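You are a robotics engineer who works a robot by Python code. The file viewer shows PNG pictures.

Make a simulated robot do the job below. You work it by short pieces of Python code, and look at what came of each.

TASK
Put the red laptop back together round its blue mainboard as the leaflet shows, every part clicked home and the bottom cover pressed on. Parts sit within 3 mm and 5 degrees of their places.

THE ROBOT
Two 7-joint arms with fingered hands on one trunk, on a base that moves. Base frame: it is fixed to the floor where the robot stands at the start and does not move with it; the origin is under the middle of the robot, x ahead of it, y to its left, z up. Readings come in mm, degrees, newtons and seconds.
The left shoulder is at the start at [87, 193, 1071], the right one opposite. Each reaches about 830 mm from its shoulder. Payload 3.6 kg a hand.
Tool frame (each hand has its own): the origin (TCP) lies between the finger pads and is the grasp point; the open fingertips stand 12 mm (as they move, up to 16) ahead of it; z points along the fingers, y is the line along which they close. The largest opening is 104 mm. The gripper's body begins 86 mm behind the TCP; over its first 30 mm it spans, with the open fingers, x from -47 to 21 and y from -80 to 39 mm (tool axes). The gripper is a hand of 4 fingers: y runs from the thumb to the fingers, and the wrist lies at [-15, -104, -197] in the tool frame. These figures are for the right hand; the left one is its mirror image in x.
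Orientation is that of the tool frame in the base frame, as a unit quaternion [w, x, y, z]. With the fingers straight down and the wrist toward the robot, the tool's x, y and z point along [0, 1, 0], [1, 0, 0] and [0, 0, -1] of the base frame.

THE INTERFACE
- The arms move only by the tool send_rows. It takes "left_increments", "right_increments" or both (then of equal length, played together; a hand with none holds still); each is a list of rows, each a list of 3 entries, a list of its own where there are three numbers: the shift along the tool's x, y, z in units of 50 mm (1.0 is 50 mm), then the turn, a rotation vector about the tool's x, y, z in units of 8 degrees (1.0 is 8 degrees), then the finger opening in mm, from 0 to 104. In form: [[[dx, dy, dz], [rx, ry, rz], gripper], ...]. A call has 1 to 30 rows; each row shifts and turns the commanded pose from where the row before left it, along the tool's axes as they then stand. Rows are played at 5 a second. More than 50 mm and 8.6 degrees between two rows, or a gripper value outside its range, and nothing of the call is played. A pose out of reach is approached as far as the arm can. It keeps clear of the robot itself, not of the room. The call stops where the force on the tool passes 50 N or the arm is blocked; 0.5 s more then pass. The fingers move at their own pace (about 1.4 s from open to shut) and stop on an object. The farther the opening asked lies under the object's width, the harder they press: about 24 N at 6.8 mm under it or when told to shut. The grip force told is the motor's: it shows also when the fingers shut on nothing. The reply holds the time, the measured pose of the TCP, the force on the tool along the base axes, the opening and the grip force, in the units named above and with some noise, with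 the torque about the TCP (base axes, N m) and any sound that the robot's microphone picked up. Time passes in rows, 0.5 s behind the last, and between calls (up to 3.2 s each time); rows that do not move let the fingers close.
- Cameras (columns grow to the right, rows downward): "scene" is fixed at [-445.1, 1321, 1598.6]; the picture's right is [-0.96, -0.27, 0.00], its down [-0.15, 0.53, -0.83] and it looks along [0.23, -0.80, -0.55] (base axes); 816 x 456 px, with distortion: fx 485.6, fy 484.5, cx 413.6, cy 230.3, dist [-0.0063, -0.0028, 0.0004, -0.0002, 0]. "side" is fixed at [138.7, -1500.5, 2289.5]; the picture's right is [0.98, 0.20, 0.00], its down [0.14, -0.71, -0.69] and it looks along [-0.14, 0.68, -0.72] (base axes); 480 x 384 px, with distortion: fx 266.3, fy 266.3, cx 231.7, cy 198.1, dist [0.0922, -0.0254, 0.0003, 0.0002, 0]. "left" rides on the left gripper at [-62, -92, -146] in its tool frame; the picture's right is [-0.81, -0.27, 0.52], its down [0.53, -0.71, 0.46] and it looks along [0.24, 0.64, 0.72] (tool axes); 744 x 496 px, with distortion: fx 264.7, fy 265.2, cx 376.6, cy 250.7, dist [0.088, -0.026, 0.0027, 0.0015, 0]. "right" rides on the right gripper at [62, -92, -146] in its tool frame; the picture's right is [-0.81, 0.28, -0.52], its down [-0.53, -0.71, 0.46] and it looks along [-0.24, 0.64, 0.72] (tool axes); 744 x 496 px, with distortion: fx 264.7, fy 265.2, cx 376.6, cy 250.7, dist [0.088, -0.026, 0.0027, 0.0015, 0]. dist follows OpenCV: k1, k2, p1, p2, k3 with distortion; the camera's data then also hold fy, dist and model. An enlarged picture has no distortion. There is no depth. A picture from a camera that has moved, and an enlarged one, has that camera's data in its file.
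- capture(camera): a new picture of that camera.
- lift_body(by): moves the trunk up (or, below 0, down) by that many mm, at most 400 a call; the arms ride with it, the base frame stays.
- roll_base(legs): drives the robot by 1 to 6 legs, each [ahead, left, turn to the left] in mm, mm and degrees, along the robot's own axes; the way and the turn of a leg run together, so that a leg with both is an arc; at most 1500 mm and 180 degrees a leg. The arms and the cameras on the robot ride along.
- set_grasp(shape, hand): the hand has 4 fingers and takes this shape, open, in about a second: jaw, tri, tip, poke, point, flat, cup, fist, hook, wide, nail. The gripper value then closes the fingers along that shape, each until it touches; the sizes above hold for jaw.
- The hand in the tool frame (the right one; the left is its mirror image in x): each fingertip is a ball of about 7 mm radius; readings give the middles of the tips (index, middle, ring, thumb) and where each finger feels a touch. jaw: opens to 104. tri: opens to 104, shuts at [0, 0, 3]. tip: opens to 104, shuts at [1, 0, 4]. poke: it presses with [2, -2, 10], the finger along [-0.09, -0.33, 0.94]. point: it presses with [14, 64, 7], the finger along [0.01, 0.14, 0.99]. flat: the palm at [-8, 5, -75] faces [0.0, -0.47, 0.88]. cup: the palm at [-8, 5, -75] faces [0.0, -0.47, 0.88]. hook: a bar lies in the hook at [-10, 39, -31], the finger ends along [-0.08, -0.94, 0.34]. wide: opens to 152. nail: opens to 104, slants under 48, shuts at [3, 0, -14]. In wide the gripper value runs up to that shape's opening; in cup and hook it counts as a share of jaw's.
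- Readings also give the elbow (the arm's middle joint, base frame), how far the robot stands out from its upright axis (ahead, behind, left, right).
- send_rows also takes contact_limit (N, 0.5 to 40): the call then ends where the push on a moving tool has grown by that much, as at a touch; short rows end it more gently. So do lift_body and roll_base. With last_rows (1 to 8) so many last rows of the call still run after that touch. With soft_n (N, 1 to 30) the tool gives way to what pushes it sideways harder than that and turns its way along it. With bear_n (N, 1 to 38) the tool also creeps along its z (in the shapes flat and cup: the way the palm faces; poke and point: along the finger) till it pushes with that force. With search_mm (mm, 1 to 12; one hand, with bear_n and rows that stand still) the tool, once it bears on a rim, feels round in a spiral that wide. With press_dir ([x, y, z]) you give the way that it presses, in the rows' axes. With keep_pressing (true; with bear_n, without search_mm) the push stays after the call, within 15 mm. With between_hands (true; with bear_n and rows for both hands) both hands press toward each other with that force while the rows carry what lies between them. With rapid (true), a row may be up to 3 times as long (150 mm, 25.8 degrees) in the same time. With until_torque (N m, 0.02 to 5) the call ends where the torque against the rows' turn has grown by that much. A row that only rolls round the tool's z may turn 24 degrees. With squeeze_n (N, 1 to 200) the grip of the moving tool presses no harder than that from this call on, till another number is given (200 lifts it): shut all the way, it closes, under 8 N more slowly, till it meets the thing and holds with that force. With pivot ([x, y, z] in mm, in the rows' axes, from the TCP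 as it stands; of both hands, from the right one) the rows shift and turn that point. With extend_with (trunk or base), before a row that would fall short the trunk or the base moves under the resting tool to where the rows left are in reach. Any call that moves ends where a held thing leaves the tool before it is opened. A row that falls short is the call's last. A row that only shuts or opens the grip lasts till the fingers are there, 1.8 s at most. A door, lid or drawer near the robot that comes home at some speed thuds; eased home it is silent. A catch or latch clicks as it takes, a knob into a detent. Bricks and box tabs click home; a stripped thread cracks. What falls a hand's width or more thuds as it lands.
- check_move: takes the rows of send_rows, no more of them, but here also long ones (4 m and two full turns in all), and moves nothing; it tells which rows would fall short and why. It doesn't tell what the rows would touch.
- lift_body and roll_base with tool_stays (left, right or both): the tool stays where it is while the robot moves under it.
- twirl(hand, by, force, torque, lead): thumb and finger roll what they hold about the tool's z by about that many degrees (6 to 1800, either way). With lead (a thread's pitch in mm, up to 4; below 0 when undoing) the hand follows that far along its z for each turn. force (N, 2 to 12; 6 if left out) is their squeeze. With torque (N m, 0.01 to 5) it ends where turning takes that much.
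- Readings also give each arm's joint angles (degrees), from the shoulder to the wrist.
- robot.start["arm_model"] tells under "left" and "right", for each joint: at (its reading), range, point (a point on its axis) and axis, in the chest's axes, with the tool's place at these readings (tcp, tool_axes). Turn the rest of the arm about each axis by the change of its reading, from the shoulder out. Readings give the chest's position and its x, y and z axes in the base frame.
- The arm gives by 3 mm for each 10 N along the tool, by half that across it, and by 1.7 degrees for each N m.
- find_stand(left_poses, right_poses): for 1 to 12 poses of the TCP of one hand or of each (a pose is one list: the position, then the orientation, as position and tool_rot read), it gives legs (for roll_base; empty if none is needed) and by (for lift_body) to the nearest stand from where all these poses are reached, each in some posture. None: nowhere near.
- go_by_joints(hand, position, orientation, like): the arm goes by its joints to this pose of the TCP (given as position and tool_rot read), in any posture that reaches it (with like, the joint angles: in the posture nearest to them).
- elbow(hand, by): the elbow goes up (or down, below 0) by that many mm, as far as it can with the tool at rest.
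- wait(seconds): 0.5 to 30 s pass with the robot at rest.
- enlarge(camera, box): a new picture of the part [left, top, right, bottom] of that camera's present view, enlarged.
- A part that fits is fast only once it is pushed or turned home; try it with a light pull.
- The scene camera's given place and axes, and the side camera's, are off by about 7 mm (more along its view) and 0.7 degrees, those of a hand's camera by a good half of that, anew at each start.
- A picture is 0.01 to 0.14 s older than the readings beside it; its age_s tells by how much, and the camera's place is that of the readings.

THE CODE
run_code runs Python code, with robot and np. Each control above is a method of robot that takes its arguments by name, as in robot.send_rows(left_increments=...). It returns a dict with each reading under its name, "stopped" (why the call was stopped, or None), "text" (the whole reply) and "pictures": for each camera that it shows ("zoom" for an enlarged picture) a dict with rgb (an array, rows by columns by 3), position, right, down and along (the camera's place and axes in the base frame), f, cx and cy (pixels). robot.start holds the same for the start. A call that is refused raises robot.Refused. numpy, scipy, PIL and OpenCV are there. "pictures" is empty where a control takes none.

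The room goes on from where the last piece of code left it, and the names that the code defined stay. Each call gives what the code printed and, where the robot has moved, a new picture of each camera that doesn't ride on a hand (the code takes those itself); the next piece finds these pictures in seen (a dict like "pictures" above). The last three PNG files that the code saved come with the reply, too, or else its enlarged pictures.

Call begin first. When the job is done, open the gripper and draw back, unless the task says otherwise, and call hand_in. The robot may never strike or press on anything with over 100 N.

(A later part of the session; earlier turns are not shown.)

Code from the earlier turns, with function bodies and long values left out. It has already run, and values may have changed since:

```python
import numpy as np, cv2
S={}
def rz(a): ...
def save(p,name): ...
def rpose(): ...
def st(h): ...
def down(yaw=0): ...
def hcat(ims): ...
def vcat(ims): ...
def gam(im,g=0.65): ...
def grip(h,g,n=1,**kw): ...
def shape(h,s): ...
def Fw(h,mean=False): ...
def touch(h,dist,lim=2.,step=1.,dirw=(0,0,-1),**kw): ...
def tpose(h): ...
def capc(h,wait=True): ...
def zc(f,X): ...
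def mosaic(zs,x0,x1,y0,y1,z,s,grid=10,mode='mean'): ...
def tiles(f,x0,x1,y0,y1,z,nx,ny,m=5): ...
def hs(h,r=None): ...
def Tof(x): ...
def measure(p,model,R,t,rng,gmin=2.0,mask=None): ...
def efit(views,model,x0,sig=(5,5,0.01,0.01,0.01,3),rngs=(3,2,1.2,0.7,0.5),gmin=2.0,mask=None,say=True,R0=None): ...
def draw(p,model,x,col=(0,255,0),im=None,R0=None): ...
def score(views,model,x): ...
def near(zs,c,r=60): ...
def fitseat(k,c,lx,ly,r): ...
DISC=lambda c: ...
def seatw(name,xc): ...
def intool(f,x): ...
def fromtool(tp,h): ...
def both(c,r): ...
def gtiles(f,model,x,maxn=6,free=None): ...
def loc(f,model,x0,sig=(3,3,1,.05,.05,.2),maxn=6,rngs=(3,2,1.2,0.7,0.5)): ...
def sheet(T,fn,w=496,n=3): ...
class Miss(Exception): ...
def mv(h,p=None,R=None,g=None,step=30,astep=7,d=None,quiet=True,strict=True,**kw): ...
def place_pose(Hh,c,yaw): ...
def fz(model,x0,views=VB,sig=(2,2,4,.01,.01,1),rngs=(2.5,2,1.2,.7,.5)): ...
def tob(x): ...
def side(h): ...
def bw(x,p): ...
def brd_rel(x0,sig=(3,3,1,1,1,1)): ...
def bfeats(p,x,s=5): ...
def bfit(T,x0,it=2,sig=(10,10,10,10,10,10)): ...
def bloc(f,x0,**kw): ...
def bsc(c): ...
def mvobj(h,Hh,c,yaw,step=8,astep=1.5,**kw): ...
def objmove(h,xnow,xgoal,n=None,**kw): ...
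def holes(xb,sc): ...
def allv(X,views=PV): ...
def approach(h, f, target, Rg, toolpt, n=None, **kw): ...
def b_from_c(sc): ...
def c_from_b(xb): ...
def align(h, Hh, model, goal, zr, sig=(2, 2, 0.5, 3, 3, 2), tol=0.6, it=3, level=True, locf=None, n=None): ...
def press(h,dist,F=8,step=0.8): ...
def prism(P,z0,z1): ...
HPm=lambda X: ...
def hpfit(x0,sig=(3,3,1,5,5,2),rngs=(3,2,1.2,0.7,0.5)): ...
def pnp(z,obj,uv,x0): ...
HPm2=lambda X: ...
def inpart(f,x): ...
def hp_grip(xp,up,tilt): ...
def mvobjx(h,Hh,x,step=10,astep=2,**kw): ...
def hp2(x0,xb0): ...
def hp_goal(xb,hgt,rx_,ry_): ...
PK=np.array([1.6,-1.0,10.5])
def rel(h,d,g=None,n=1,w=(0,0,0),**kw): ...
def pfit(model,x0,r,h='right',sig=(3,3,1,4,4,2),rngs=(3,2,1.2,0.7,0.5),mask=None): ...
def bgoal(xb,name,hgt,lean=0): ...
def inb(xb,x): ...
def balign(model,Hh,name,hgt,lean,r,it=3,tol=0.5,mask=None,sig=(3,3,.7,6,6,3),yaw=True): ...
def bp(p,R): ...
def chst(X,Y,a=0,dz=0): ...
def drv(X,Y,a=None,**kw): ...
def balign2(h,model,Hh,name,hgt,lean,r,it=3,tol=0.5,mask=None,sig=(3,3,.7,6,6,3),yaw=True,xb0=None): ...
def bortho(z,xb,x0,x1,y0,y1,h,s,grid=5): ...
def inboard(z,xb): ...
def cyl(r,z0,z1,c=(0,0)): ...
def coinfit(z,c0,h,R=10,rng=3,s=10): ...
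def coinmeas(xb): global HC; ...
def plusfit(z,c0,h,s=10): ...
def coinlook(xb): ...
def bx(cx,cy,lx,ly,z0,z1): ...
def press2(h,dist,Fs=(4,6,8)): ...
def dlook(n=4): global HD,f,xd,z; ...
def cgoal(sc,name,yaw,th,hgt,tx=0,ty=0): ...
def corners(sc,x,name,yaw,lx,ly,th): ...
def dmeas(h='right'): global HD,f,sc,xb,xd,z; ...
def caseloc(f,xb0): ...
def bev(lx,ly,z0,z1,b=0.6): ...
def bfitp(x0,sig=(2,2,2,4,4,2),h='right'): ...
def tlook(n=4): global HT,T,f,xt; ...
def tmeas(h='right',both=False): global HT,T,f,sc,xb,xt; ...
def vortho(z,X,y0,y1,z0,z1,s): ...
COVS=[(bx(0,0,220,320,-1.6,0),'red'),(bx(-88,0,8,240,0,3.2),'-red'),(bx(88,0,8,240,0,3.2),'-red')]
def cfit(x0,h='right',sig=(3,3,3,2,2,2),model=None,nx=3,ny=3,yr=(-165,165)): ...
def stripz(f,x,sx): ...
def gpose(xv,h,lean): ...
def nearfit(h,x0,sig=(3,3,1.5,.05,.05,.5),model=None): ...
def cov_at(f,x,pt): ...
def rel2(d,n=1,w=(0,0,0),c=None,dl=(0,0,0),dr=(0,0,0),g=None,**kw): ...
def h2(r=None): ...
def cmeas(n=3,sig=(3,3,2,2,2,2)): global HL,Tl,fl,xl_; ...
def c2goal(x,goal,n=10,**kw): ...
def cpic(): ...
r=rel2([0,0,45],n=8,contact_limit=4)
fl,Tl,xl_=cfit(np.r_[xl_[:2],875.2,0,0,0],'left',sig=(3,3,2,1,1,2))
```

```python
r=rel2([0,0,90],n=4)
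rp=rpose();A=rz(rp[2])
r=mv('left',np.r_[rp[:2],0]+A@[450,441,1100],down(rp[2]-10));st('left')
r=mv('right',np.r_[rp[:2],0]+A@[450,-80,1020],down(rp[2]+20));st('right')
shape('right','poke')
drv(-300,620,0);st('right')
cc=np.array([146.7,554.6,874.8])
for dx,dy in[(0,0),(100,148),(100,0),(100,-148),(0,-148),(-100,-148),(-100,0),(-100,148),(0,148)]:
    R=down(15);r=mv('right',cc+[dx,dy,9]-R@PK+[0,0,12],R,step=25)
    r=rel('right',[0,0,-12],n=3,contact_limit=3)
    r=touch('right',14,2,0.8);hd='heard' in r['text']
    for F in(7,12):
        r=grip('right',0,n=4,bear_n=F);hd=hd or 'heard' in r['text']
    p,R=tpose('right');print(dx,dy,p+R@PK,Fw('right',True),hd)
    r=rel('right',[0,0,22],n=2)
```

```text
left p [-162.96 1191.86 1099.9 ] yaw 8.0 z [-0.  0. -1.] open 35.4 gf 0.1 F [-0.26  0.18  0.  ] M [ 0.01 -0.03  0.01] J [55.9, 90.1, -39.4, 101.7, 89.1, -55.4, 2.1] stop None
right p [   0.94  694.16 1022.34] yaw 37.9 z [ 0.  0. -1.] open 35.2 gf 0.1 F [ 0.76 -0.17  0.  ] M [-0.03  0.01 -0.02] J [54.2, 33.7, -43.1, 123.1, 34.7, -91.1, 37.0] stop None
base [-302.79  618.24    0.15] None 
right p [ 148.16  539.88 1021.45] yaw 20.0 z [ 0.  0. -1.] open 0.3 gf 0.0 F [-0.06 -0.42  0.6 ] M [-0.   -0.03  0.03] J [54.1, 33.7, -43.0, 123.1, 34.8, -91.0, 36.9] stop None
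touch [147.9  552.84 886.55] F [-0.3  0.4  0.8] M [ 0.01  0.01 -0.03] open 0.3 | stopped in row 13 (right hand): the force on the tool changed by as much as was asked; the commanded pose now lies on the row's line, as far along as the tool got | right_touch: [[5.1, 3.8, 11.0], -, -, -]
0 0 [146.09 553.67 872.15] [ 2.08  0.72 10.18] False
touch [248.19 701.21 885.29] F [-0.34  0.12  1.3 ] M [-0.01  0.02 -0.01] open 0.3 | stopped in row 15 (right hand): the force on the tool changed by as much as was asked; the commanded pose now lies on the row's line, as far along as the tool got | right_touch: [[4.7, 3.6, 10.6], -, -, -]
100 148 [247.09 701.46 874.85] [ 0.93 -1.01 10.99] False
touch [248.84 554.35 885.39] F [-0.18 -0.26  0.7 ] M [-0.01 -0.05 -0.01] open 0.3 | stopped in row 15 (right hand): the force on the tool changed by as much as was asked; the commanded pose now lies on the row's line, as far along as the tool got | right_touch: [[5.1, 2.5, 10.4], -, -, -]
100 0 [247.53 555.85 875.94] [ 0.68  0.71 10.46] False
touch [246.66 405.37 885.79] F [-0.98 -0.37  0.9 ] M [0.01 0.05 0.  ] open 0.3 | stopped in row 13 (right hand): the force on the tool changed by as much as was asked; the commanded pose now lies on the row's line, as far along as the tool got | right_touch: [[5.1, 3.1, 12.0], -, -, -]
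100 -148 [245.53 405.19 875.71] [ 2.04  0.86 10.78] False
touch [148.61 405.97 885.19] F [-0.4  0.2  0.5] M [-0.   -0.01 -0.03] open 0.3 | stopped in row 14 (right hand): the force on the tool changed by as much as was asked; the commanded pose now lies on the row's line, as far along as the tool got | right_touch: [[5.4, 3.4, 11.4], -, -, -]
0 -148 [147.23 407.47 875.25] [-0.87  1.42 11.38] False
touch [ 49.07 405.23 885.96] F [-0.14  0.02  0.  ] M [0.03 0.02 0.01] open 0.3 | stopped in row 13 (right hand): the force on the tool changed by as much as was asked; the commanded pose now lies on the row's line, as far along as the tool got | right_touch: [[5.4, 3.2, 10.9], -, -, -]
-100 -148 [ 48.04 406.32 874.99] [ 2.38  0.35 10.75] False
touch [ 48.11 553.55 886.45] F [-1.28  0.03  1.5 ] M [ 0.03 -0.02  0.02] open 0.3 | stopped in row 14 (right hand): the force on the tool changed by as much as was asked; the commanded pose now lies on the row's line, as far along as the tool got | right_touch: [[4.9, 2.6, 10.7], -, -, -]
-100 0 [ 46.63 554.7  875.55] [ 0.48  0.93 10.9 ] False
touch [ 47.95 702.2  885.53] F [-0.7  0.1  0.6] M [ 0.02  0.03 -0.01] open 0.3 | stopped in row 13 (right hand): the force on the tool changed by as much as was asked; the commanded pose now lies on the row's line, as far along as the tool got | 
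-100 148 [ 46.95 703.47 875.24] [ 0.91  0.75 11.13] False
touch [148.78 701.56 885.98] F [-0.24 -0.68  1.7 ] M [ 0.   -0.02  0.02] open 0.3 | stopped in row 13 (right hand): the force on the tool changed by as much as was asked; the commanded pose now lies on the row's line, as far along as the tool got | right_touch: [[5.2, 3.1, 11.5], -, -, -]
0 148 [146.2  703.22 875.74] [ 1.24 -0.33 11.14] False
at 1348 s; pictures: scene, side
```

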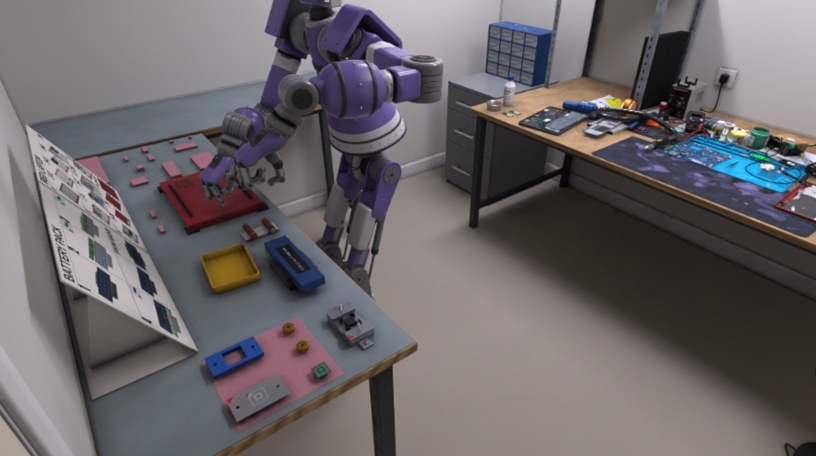

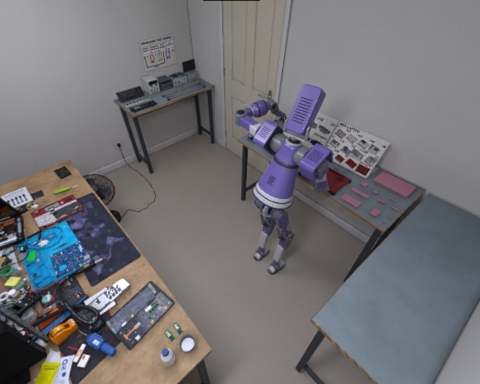

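```python
r=mv('right',[232,552,925],down(0));shape('right','nail');r=grip('right',18,n=3)
f=capc('right');x0=np.r_[cc,0,0,0.1]
T=[zc(f,[bw(x0,[88+a*25,c+b*45,0]) for a in(-1,1) for b in(-1,1)]) for c in(10,90)]
xs_=efit(T,COVS[2:],x0,sig=(3,.01,.3,.01,.01,.5))
r=approach('right',f,bw(xs_,[88,0,6]),down(0),[2.5,-1.2,-7],contact_limit=2)
r=touch('right',10,2.0,0.7)
r=grip('right',18,n=3,bear_n=2.5)
r=grip('right',0,n=6,bear_n=2.5,squeeze_n=7);hs('right',r)
for i in range(5):
    r=rel('right',[0,0,0.7],n=2);r=grip('right',0,n=3);print(tpose('right')[0],Fw('right',True),S['right_opening'],'heard' in r['text'])
    if Fw('right',True)[2]<-1.7: break
z1=robot.enlarge(camera='scene',box=[150,155,280,240])['pictures']['zoom'];save(gam(z1['rgb']),'a.png')
r=grip('right',20,n=3);hs('right',r)
r=rel('right',[0,0,60],n=5);hs('right',r)
```

```text
efit [145.97 554.6  874.83   0.    -0.    -0.08] n 62 med 0.03
touch [235.86 552.51 868.26] F [0.19 0.9  2.3 ] M [-0.01 -0.04 -0.01] open 18.3 | stopped in row 11 (right hand): the force on the tool changed by as much as was asked; the commanded pose now lies on the row's line, as far along as the tool got | right_touch: [[6.4, 11.8, -6.7], -, -, -]
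right [236.11 552.1  867.96] yaw 0.1 open 5.6 gf 6.8 F [ 1.55 -0.42  2.27] idx [  3.8   7.8 -14.3] th [  3.  -12.  -16.1] |  left_mean force: [0.04, 0.0, -0.14] | right_mean force: [1.27, 0.98, 2.27] | right_touch: [[1.4, 4.7, -9.4], -, -, [1.3, -5.8, -9.8]]
[236.22 552.64 868.12] [ 2.53 -1.34  2.58] 5.6 False
[236.22 552.64 868.12] [ 2.44 -1.47  2.55] 5.6 False
[235.62 552.5  868.56] [4.15 0.39 0.87] 4.9 False
[235.79 553.2  868.9 ] [1.4  0.1  0.63] 4.6 False
[235.57 553.14 869.57] [ 1.09  0.42 -1.28] 3.0 False
right [235.61 552.27 869.36] yaw 0.1 open 21.4 gf 0.2 F [ 0.13  0.17 -0.04] idx [  2.5  17.9 -13.1] th [  2.7 -17.9 -14.6] |  left_mean force: [-0.11, -0.18, 0.11] | right_mean force: [-0.06, 0.21, -0.04]
right [235.03 553.15 929.05] yaw 0.1 open 21.4 gf 0.1 F [-0.06  0.58  0.7 ] idx [  2.5  17.9 -13.1] th [  2.7 -17.9 -14.6] |
at 1370 s; pictures: scene, side, a.png
```

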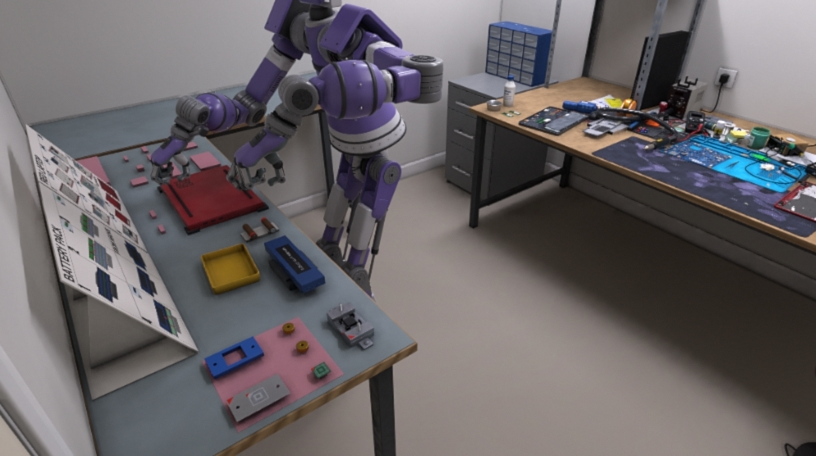

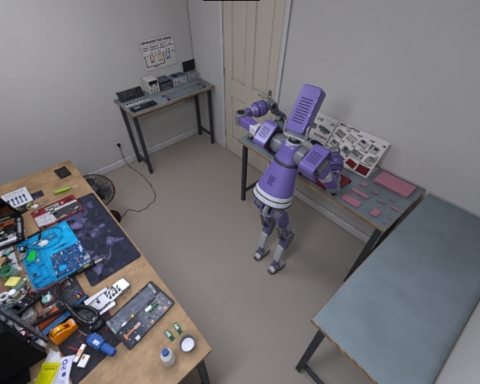

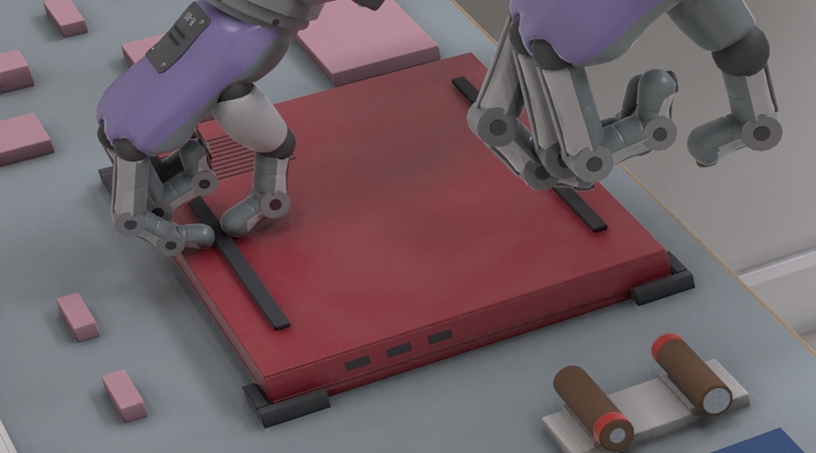

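```python
r=mv('right',[150,430,1050],down(25))
shape('right','jaw');shape('left','jaw')
f=capc('right');T=tiles(f,25,270,380,730,874.8,3,4)
xf=efit(T,COVS,np.r_[cc,0,0,0.1],sig=(3,3,2,1,1,1))
r=mv('right',[140,420,1120],down(10))
drv(-520,620);hs('right');hs('left')
save(mosaic(T,15,280,375,735,874.8,3,0,'first'),'a.png')
s0=robot.start['pictures']['scene']['rgb'];s1=robot.capture(camera='scene')['pictures']['scene']['rgb']
cr=lambda im:cv2.resize(im[110:456,20:440],None,fx=1.8,fy=1.8,interpolation=cv2.INTER_CUBIC)
save(hcat([cr(s0),cr(s1)]),'b.png')
z1=robot.enlarge(camera='scene',box=[150,155,280,240])['pictures']['zoom'];z2=robot.enlarge(camera='side',box=[290,150,360,205])['pictures']['zoom']
save(hcat([gam(z1['rgb']),gam(z2['rgb'])]),'c.png')
```

```text
efit [145.5  554.8  875.09  -0.27   0.09  -0.05] n 654 med 0.12
base [-518.02  619.78    0.15] None 
right [ -76.42  421.27 1120.25] yaw 10.2 open 94.9 gf 0.1 F [ 0.29 -1.04  0.1 ] idx [ 6.1 59.   3. ] th [ -0.4 -59.3   1.2] | 
left [ -70.03 1064.08 1099.42] yaw -9.9 open 102.4 gf 0.0 F [ 0.23  1.18 -0.5 ] idx [-6.2 59.1  3.3] th [  0.  -58.7   2. ] |
at 1383 s; pictures: scene, side, a.png, b.png, c.png
```

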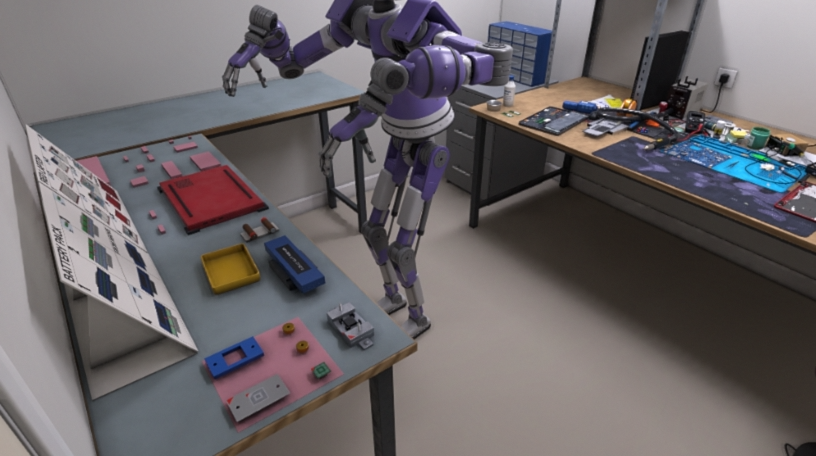

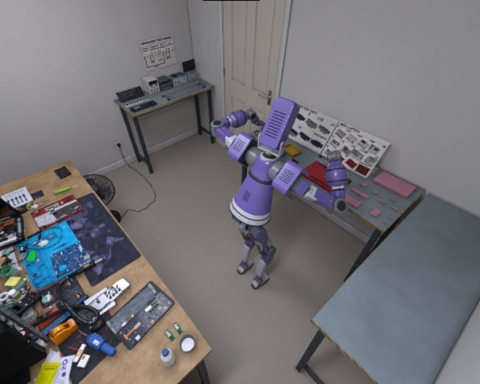

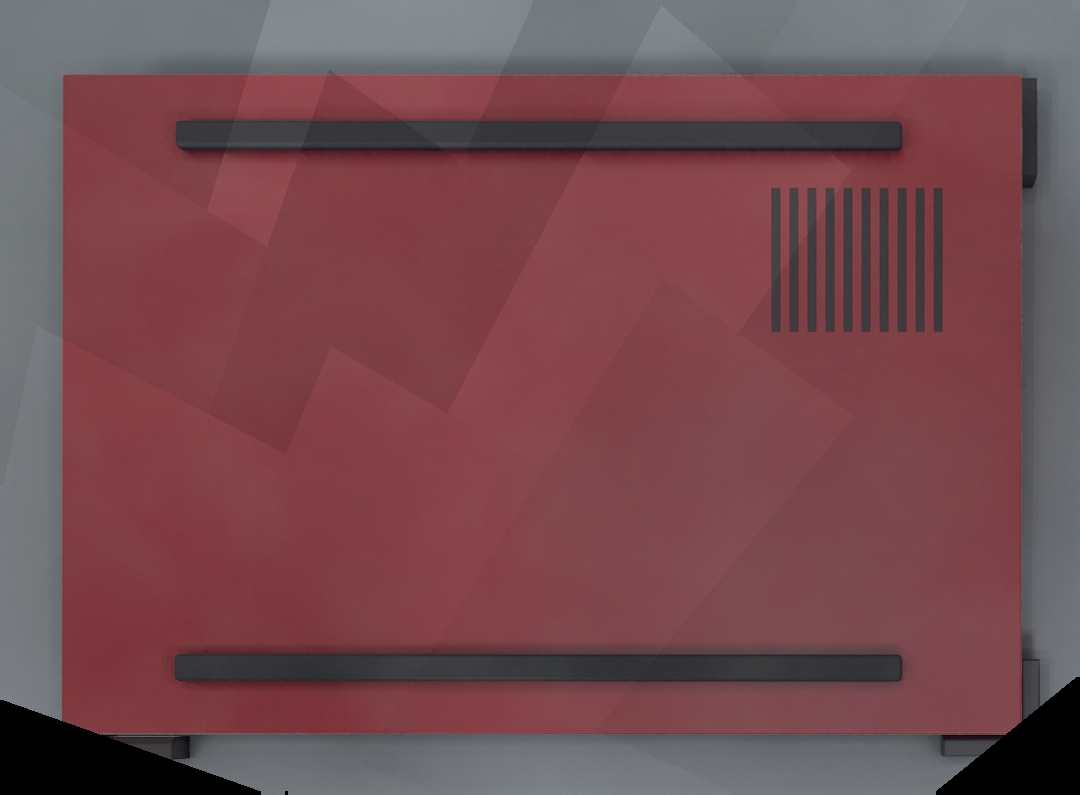

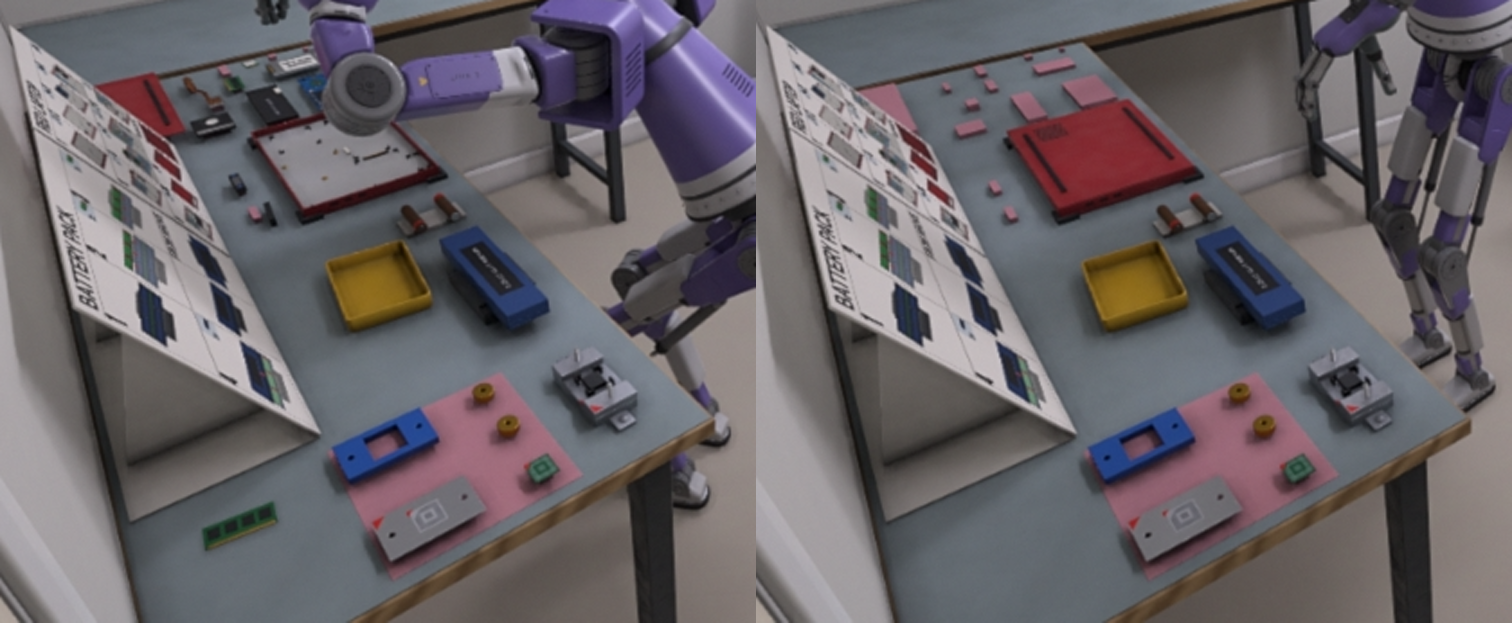

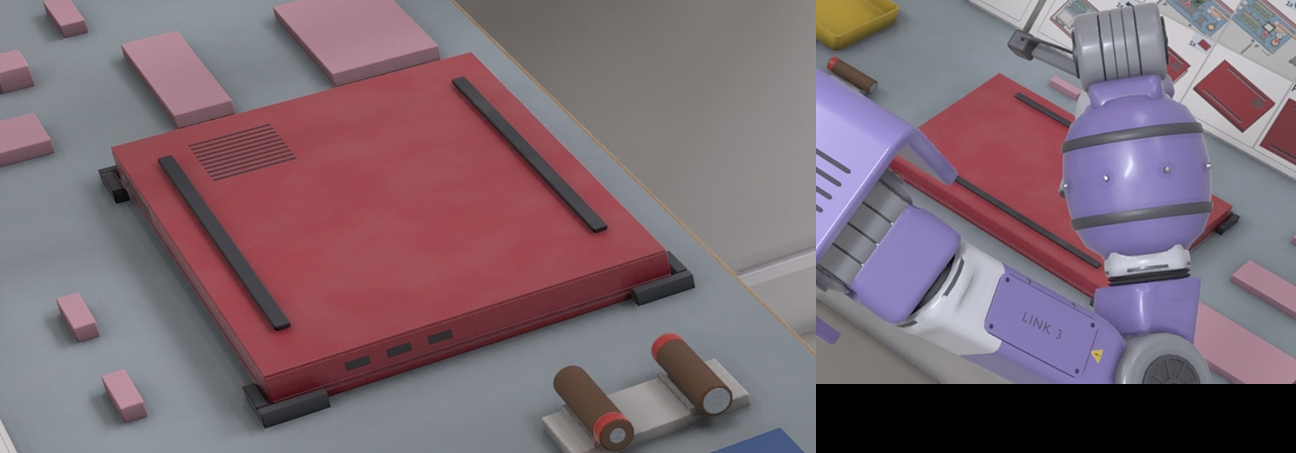

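Request:
hand_in()

```text
Handed in.
```

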